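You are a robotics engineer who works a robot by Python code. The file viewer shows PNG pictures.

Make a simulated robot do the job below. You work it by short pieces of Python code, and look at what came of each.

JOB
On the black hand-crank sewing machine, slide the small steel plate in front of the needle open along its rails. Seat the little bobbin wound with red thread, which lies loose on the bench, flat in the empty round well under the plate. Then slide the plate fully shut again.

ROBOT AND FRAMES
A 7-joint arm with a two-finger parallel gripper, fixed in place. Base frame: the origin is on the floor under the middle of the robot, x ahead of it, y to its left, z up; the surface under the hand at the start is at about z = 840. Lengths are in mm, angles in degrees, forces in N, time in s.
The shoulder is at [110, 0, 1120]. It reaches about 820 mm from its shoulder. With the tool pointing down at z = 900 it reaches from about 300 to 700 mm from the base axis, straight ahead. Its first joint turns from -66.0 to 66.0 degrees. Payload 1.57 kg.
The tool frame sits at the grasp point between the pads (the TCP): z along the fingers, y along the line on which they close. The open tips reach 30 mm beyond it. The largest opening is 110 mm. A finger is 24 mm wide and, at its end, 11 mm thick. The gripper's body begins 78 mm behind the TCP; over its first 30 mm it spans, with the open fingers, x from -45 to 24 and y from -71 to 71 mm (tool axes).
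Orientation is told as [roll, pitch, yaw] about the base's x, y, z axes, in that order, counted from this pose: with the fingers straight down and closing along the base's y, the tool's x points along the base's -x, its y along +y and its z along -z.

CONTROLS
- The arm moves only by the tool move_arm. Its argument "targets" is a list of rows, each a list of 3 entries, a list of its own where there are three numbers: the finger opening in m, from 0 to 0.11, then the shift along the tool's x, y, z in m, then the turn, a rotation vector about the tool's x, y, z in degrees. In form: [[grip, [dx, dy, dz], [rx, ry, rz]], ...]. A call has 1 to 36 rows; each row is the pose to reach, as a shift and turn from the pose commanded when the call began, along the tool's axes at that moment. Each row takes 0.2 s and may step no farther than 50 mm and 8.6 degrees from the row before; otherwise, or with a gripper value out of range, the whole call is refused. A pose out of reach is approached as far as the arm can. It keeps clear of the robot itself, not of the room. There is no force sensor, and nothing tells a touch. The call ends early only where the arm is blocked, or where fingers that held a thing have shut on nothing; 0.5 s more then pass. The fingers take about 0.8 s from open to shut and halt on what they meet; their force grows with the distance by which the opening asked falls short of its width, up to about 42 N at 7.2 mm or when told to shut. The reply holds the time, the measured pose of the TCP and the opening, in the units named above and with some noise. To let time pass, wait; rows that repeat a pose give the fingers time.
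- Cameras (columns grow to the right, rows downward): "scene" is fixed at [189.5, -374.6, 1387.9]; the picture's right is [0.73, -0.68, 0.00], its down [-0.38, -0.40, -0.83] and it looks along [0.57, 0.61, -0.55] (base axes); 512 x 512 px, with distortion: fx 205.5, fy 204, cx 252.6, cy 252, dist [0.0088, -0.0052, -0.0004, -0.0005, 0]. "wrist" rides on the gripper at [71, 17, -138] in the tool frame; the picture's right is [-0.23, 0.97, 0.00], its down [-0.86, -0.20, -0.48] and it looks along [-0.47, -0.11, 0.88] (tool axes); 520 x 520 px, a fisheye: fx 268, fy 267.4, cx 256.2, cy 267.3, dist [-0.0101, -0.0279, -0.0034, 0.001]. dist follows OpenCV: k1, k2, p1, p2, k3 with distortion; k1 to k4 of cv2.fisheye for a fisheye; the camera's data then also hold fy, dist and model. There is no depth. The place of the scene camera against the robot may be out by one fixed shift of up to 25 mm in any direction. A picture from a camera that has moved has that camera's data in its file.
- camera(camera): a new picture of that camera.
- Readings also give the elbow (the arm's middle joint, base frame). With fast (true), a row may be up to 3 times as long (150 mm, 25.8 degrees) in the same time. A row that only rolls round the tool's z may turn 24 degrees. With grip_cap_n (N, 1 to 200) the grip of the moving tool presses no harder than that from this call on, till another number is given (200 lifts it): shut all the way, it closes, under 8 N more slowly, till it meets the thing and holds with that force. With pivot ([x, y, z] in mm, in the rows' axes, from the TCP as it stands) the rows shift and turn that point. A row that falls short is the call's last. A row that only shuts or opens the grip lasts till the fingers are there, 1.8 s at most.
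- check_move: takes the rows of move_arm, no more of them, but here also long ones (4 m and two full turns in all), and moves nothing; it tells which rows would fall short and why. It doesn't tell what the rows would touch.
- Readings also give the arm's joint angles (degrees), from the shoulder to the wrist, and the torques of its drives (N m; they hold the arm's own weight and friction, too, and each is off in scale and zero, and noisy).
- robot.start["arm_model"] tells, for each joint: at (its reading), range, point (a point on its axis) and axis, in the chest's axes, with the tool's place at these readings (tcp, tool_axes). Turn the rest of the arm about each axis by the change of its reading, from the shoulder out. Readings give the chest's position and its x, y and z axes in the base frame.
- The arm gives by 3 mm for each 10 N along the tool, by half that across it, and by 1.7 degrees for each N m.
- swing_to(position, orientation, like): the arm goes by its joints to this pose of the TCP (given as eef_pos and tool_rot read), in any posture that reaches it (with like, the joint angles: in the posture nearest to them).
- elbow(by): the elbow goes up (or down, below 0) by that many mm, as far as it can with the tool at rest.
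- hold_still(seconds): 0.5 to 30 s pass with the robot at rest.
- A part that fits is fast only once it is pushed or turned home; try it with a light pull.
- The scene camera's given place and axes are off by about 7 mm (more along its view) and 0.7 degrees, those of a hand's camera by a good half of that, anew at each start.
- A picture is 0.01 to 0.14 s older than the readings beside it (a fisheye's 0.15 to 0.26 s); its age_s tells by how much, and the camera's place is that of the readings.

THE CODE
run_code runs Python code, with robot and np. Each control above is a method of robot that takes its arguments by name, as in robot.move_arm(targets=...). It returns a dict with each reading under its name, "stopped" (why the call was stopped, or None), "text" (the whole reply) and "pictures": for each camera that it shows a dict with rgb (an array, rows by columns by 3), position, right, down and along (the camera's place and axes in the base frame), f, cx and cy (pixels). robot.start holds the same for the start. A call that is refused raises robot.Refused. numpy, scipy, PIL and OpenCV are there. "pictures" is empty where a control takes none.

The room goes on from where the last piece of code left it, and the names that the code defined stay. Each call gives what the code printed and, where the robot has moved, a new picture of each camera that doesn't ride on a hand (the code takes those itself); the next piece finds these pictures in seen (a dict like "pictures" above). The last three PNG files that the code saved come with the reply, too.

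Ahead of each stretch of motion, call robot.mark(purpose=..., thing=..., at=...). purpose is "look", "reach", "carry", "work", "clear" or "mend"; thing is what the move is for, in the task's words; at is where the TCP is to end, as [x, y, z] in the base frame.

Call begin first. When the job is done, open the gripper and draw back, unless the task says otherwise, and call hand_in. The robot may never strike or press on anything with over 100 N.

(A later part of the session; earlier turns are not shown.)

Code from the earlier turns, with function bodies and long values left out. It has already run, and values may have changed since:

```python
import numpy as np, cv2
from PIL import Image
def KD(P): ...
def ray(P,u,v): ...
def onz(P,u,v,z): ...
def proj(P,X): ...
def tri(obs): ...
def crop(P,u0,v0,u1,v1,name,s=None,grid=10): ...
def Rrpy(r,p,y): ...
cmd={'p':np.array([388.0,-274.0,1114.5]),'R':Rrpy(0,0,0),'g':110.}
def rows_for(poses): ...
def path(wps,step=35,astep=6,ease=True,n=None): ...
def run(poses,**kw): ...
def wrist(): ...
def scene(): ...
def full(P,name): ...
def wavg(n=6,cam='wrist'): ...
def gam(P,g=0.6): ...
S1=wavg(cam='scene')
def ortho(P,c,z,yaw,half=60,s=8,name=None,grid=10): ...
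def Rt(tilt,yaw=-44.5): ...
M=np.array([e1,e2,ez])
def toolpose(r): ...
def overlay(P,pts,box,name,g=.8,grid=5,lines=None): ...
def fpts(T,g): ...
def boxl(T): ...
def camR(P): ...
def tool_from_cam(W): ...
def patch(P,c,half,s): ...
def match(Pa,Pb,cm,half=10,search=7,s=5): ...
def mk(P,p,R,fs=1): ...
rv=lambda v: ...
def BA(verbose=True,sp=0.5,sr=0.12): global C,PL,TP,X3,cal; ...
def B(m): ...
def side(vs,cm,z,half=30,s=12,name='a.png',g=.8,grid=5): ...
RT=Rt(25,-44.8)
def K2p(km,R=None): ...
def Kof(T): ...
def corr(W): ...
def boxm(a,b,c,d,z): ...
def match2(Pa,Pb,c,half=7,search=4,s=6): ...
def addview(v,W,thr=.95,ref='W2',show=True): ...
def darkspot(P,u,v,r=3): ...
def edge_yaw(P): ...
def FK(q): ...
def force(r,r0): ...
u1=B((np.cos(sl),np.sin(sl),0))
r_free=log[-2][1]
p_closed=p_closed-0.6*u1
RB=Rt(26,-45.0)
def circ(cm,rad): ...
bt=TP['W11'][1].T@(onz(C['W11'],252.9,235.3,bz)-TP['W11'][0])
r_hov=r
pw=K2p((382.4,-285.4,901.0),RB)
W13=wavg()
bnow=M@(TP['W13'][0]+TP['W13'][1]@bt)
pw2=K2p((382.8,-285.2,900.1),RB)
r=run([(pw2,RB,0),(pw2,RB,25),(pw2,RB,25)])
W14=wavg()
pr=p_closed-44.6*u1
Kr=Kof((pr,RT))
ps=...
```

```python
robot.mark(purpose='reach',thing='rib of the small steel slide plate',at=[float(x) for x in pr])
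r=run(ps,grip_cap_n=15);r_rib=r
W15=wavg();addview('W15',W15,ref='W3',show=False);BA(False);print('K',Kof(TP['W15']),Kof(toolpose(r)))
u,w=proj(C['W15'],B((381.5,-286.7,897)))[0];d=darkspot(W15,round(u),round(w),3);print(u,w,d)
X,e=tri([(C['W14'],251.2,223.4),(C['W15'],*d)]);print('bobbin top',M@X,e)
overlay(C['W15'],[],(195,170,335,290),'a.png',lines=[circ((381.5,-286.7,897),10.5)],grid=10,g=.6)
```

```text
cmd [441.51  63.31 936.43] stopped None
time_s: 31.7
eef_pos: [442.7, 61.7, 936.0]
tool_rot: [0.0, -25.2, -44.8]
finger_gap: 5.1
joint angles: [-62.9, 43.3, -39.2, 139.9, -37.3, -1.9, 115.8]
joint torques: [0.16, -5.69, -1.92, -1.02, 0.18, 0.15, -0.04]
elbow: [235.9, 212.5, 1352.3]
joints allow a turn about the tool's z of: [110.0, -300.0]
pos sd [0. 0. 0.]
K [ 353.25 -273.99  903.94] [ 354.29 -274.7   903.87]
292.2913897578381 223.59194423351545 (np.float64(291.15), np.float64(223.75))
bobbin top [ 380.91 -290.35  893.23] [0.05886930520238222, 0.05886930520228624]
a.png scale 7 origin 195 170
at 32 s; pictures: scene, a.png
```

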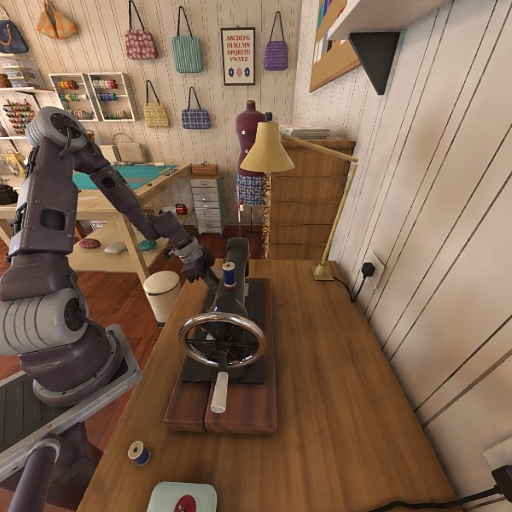

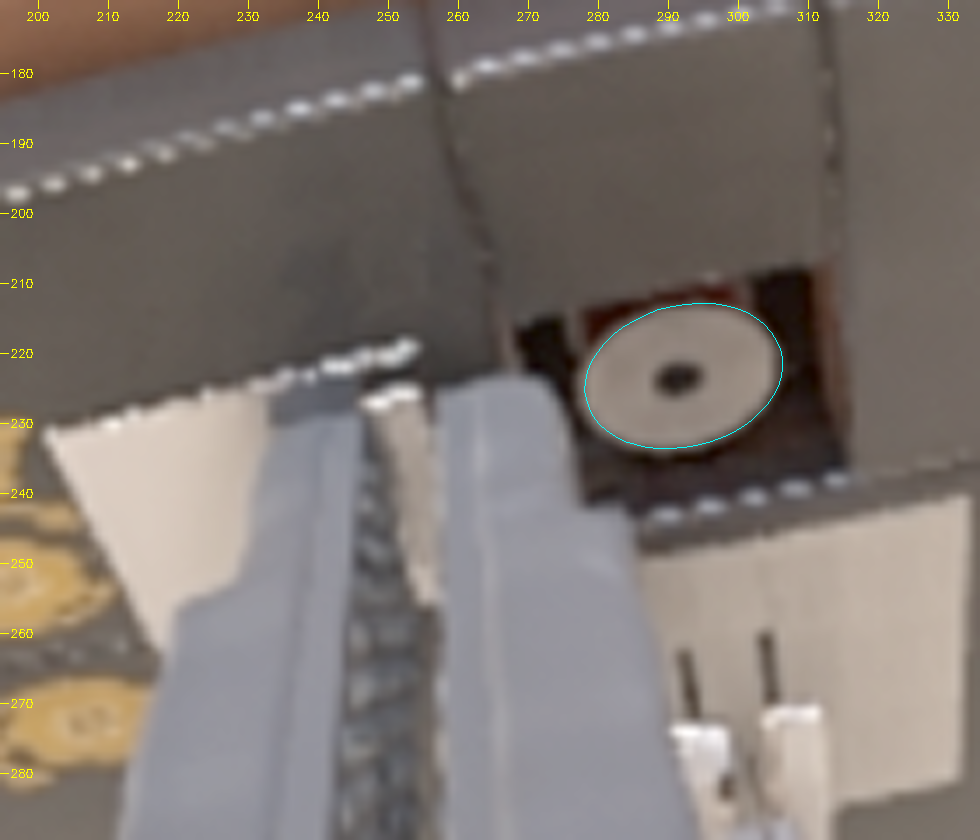

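```python
pc=p_closed+3.2*u1
robot.mark(purpose='work',thing='slide the small steel plate fully shut',at=[float(x) for x in pc])
r=run(path([(pc,RT,0)],n=9)+[(pc,RT,0)])
print(force(r,r_free))
W16=wavg();addview('W16',W16,ref='W3',show=False);BA(False);print('K',Kof(TP['W16']),'was',Kof(TP['W4']),Kof(TP['W5']),Kof(toolpose(r)))
side(['W4','W16'],(382,-280),903.3,half=45,s=9,name='a.png',g=.7,grid=5)
```

```text
cmd [475.31  97.11 936.43] stopped None
time_s: 33.8
eef_pos: [473.1, 94.0, 935.6]
tool_rot: [-0.3, -25.2, -44.9]
finger_gap: 5.0
joint angles: [-55.1, 41.5, -27.3, 130.1, -44.1, 10.3, 123.1]
joint torques: [-1.8, -8.1, 0.47, -6.04, -0.29, -1.8, 0.01]
elbow: [256.9, 190.2, 1354.9]
joints allow a turn about the tool's z of: [100.0, -320.0]
(array([ 5.72,  0.65, -0.74]), array([ 0.3 , -0.13,  0.24, -0.03,  0.18,  0.01, -0.08]))
pos sd [0. 0. 0.]
K [ 397.65 -274.48  903.93] was [ 397.76 -273.43  904.41] [ 397.81 -273.46  904.32] [ 398.47 -273.74  903.47]
at 34 s; pictures: scene, a.png
```

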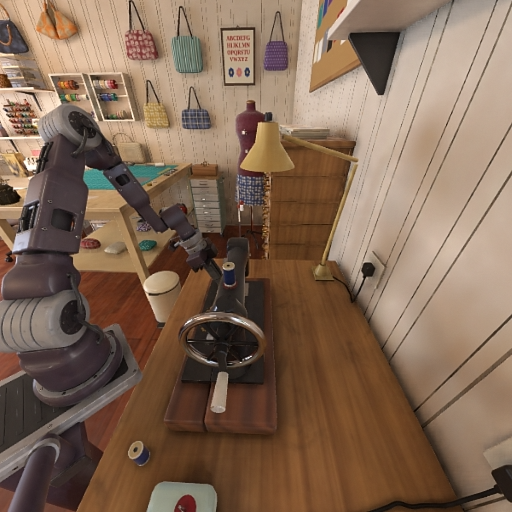

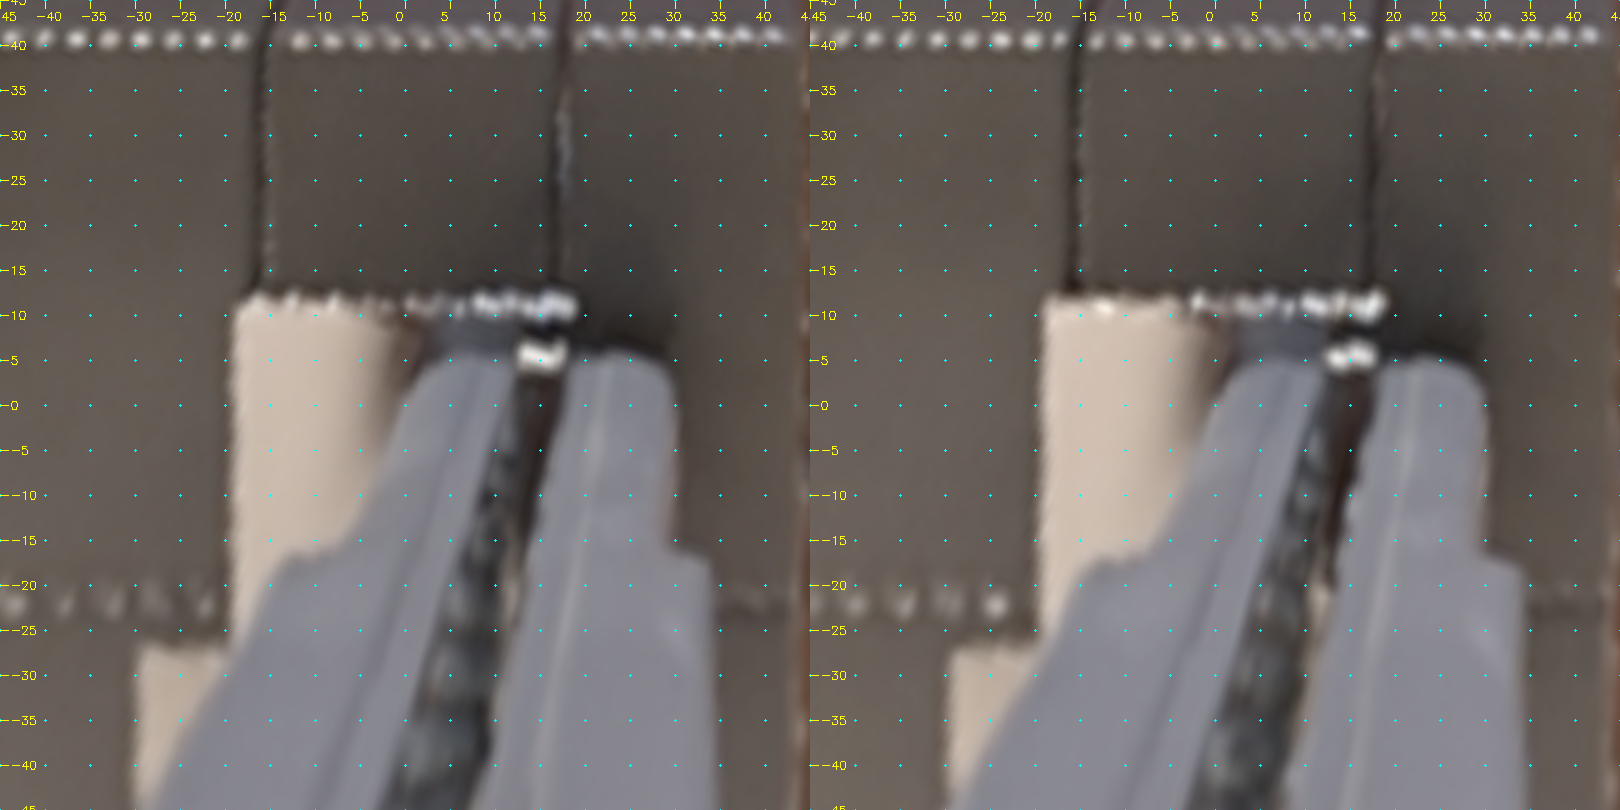

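```python
def prof(P,xs,ys,z):
    acc=0
    for y in ys:
        uv=proj(P,[B((x,y,z)) for x in xs]).astype(np.float32)
        acc=acc+cv2.remap(P['rgb'].astype(np.float32).mean(2),uv[None,:,0],uv[None,:,1],cv2.INTER_CUBIC)[0]
    return acc/len(ys)
def meas(P):
    xs=np.arange(358,368,.05);p=prof(P,xs,np.arange(-290,-273,.5),903.3);e=xs[np.argmax(p>(p[:20].mean()+p[-30:].mean())/2)]
    xs=np.arange(361,370,.05);p=prof(P,xs,np.arange(-264,-245,.5),901);s1=xs[p.argmin()]
    xs=np.arange(395,403,.05);p=prof(P,xs,np.arange(-264,-245,.5),901);s2=xs[p.argmin()]
    xs=np.arange(346,355,.05);p=prof(P,xs,np.arange(-320,-313,.5),901.4);n=xs[np.argmax(p>(p[:20].mean()+p[-20:].mean())/2)]
    return np.array([e,s1,s2,n,e-s1,e-s2,e-n])
for v in('W2','W4','W5','W6','W16'): print(v,meas(C[v]))
```

```text
W2 [362.75 364.6  398.35 351.35  -1.85 -35.6   11.4 ]
W4 [363.05 364.8  398.1  351.5   -1.75 -35.05  11.55]
W5 [363.05 364.85 398.3  351.4   -1.8  -35.25  11.65]
W6 [362.9  364.8  398.3  351.35  -1.9  -35.4   11.55]
W16 [362.95 365.3  398.9  351.7   -2.35 -35.95  11.25]
at 34 s; pictures: none, as the robot has not moved
```

```python
pc2=p_closed+4.6*u1
robot.mark(purpose='work',thing='slide the small steel plate fully shut',at=[float(x) for x in pc2])
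r=run([(pc2,RT,0)]);print(force(r,r_free))
pend=K2p((392,-215,1000))
robot.mark(purpose='clear',thing='small steel plate, now shut',at=[float(x) for x in pend])
save=dict(cmd);cmd.update(g=26.)
ps=path([(K2p((401,-264,928)),RT,40),(pend,RT,70)],step=20);cmd.update(save)
r=run([(pc2,RT,26)]+ps)
W17=wavg();addview('W17',W17,ref='W2',show=False,thr=.93);BA(False)
for v in('W1','W2','W17'): print(v,meas(C[v]))
full(W17,'wrist.png');side(['W2','W17'],(382,-285),903.3,half=50,s=8,name='a.png',g=.7,grid=10)
S=wavg(6,'scene')
d=np.abs(S['rgb'].astype(int)-S1['rgb'].astype(int)).max(2)
Image.fromarray(np.hstack([S['rgb'],np.repeat(np.clip(d*4,0,255).astype(np.uint8)[...,None],3,2)])).save('b.png')
```

```text
cmd [476.3   98.1  936.43] stopped None
time_s: 34.2
eef_pos: [473.2, 94.1, 935.6]
tool_rot: [-0.7, -25.2, -44.9]
finger_gap: 5.0
joint angles: [-54.7, 41.4, -26.8, 129.8, -44.0, 11.0, 122.9]
joint torques: [-1.01, -8.59, -0.89, -7.86, -0.57, -2.0, 0.06]
elbow: [257.6, 191.2, 1353.4]
joints allow a turn about the tool's z of: [100.0, -320.0]
(array([ 8.95, -3.9 , -0.85]), array([ 0.26, -0.12,  0.19, -0.  ,  0.14, -0.04, -0.07]))
cmd [ 426.63  130.36 1032.13] stopped None
time_s: 36.9
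eef_pos: [425.8, 129.6, 1031.4]
tool_rot: [-0.3, -25.1, -44.7]
finger_gap: 70.1
joint angles: [-55.2, 21.1, -11.6, 128.3, -36.6, 36.6, 119.9]
joint torques: [0.63, -4.95, -0.15, -3.5, -0.39, 0.09, -0.04]
elbow: [198.4, 116.6, 1425.7]
joints allow a turn about the tool's z of: [60.0, -320.0]
pos sd [0. 0. 0.]
W1 [361.05 365.05 398.8  351.05  -4.   -37.75  10.  ]
W2 [362.75 364.55 398.35 351.3   -1.8  -35.6   11.45]
W17 [362.7  364.7  399.25 351.2   -2.   -36.55  11.5 ]
pos sd [0. 0. 0.]
at 37 s; pictures: scene, wrist.png, a.png, b.png
```

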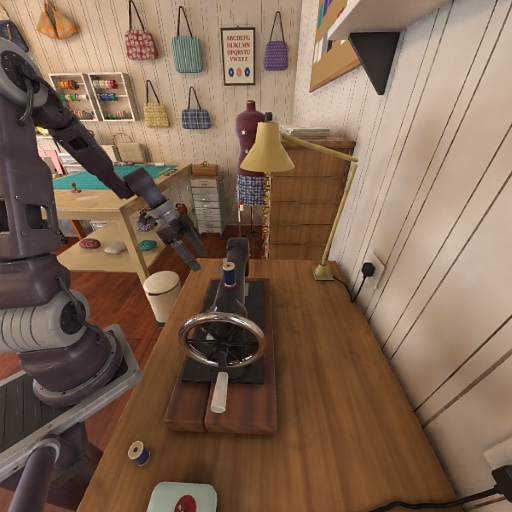

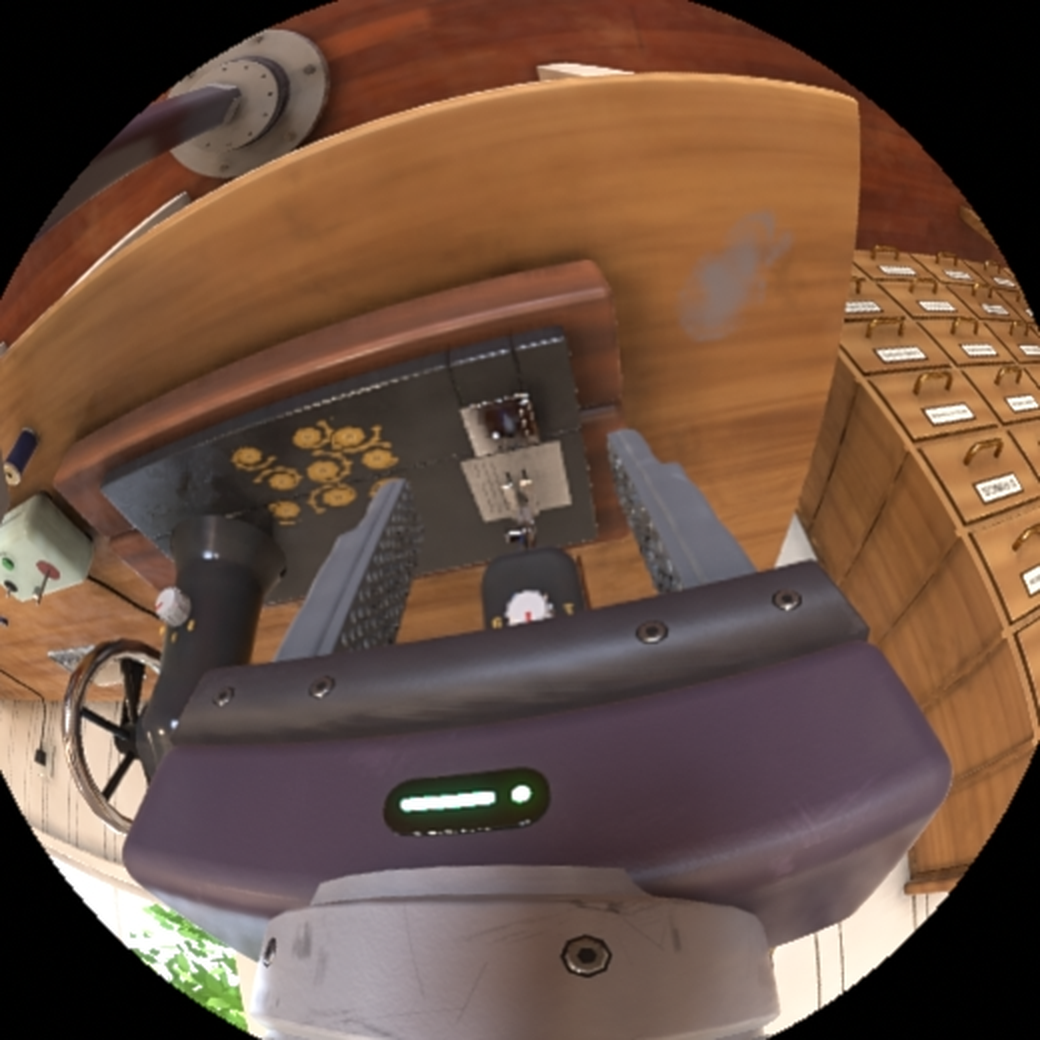

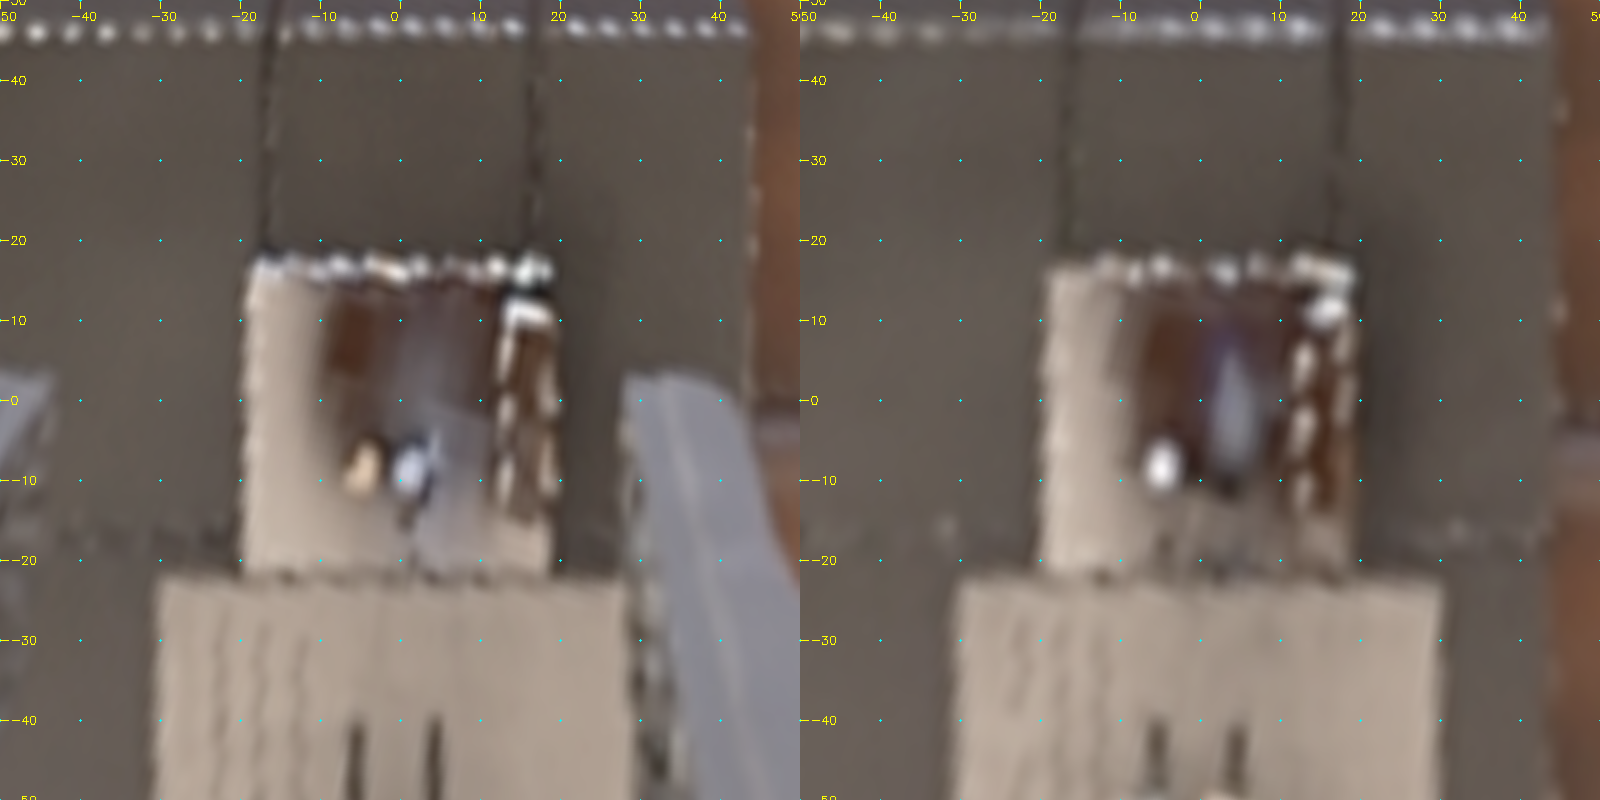

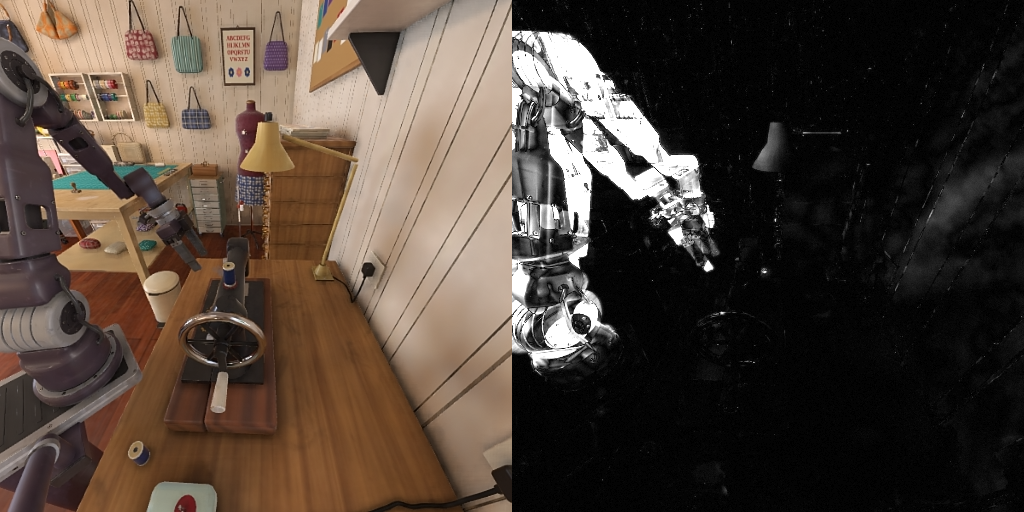

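Request:
hand_in()

```text
Handed in.
```

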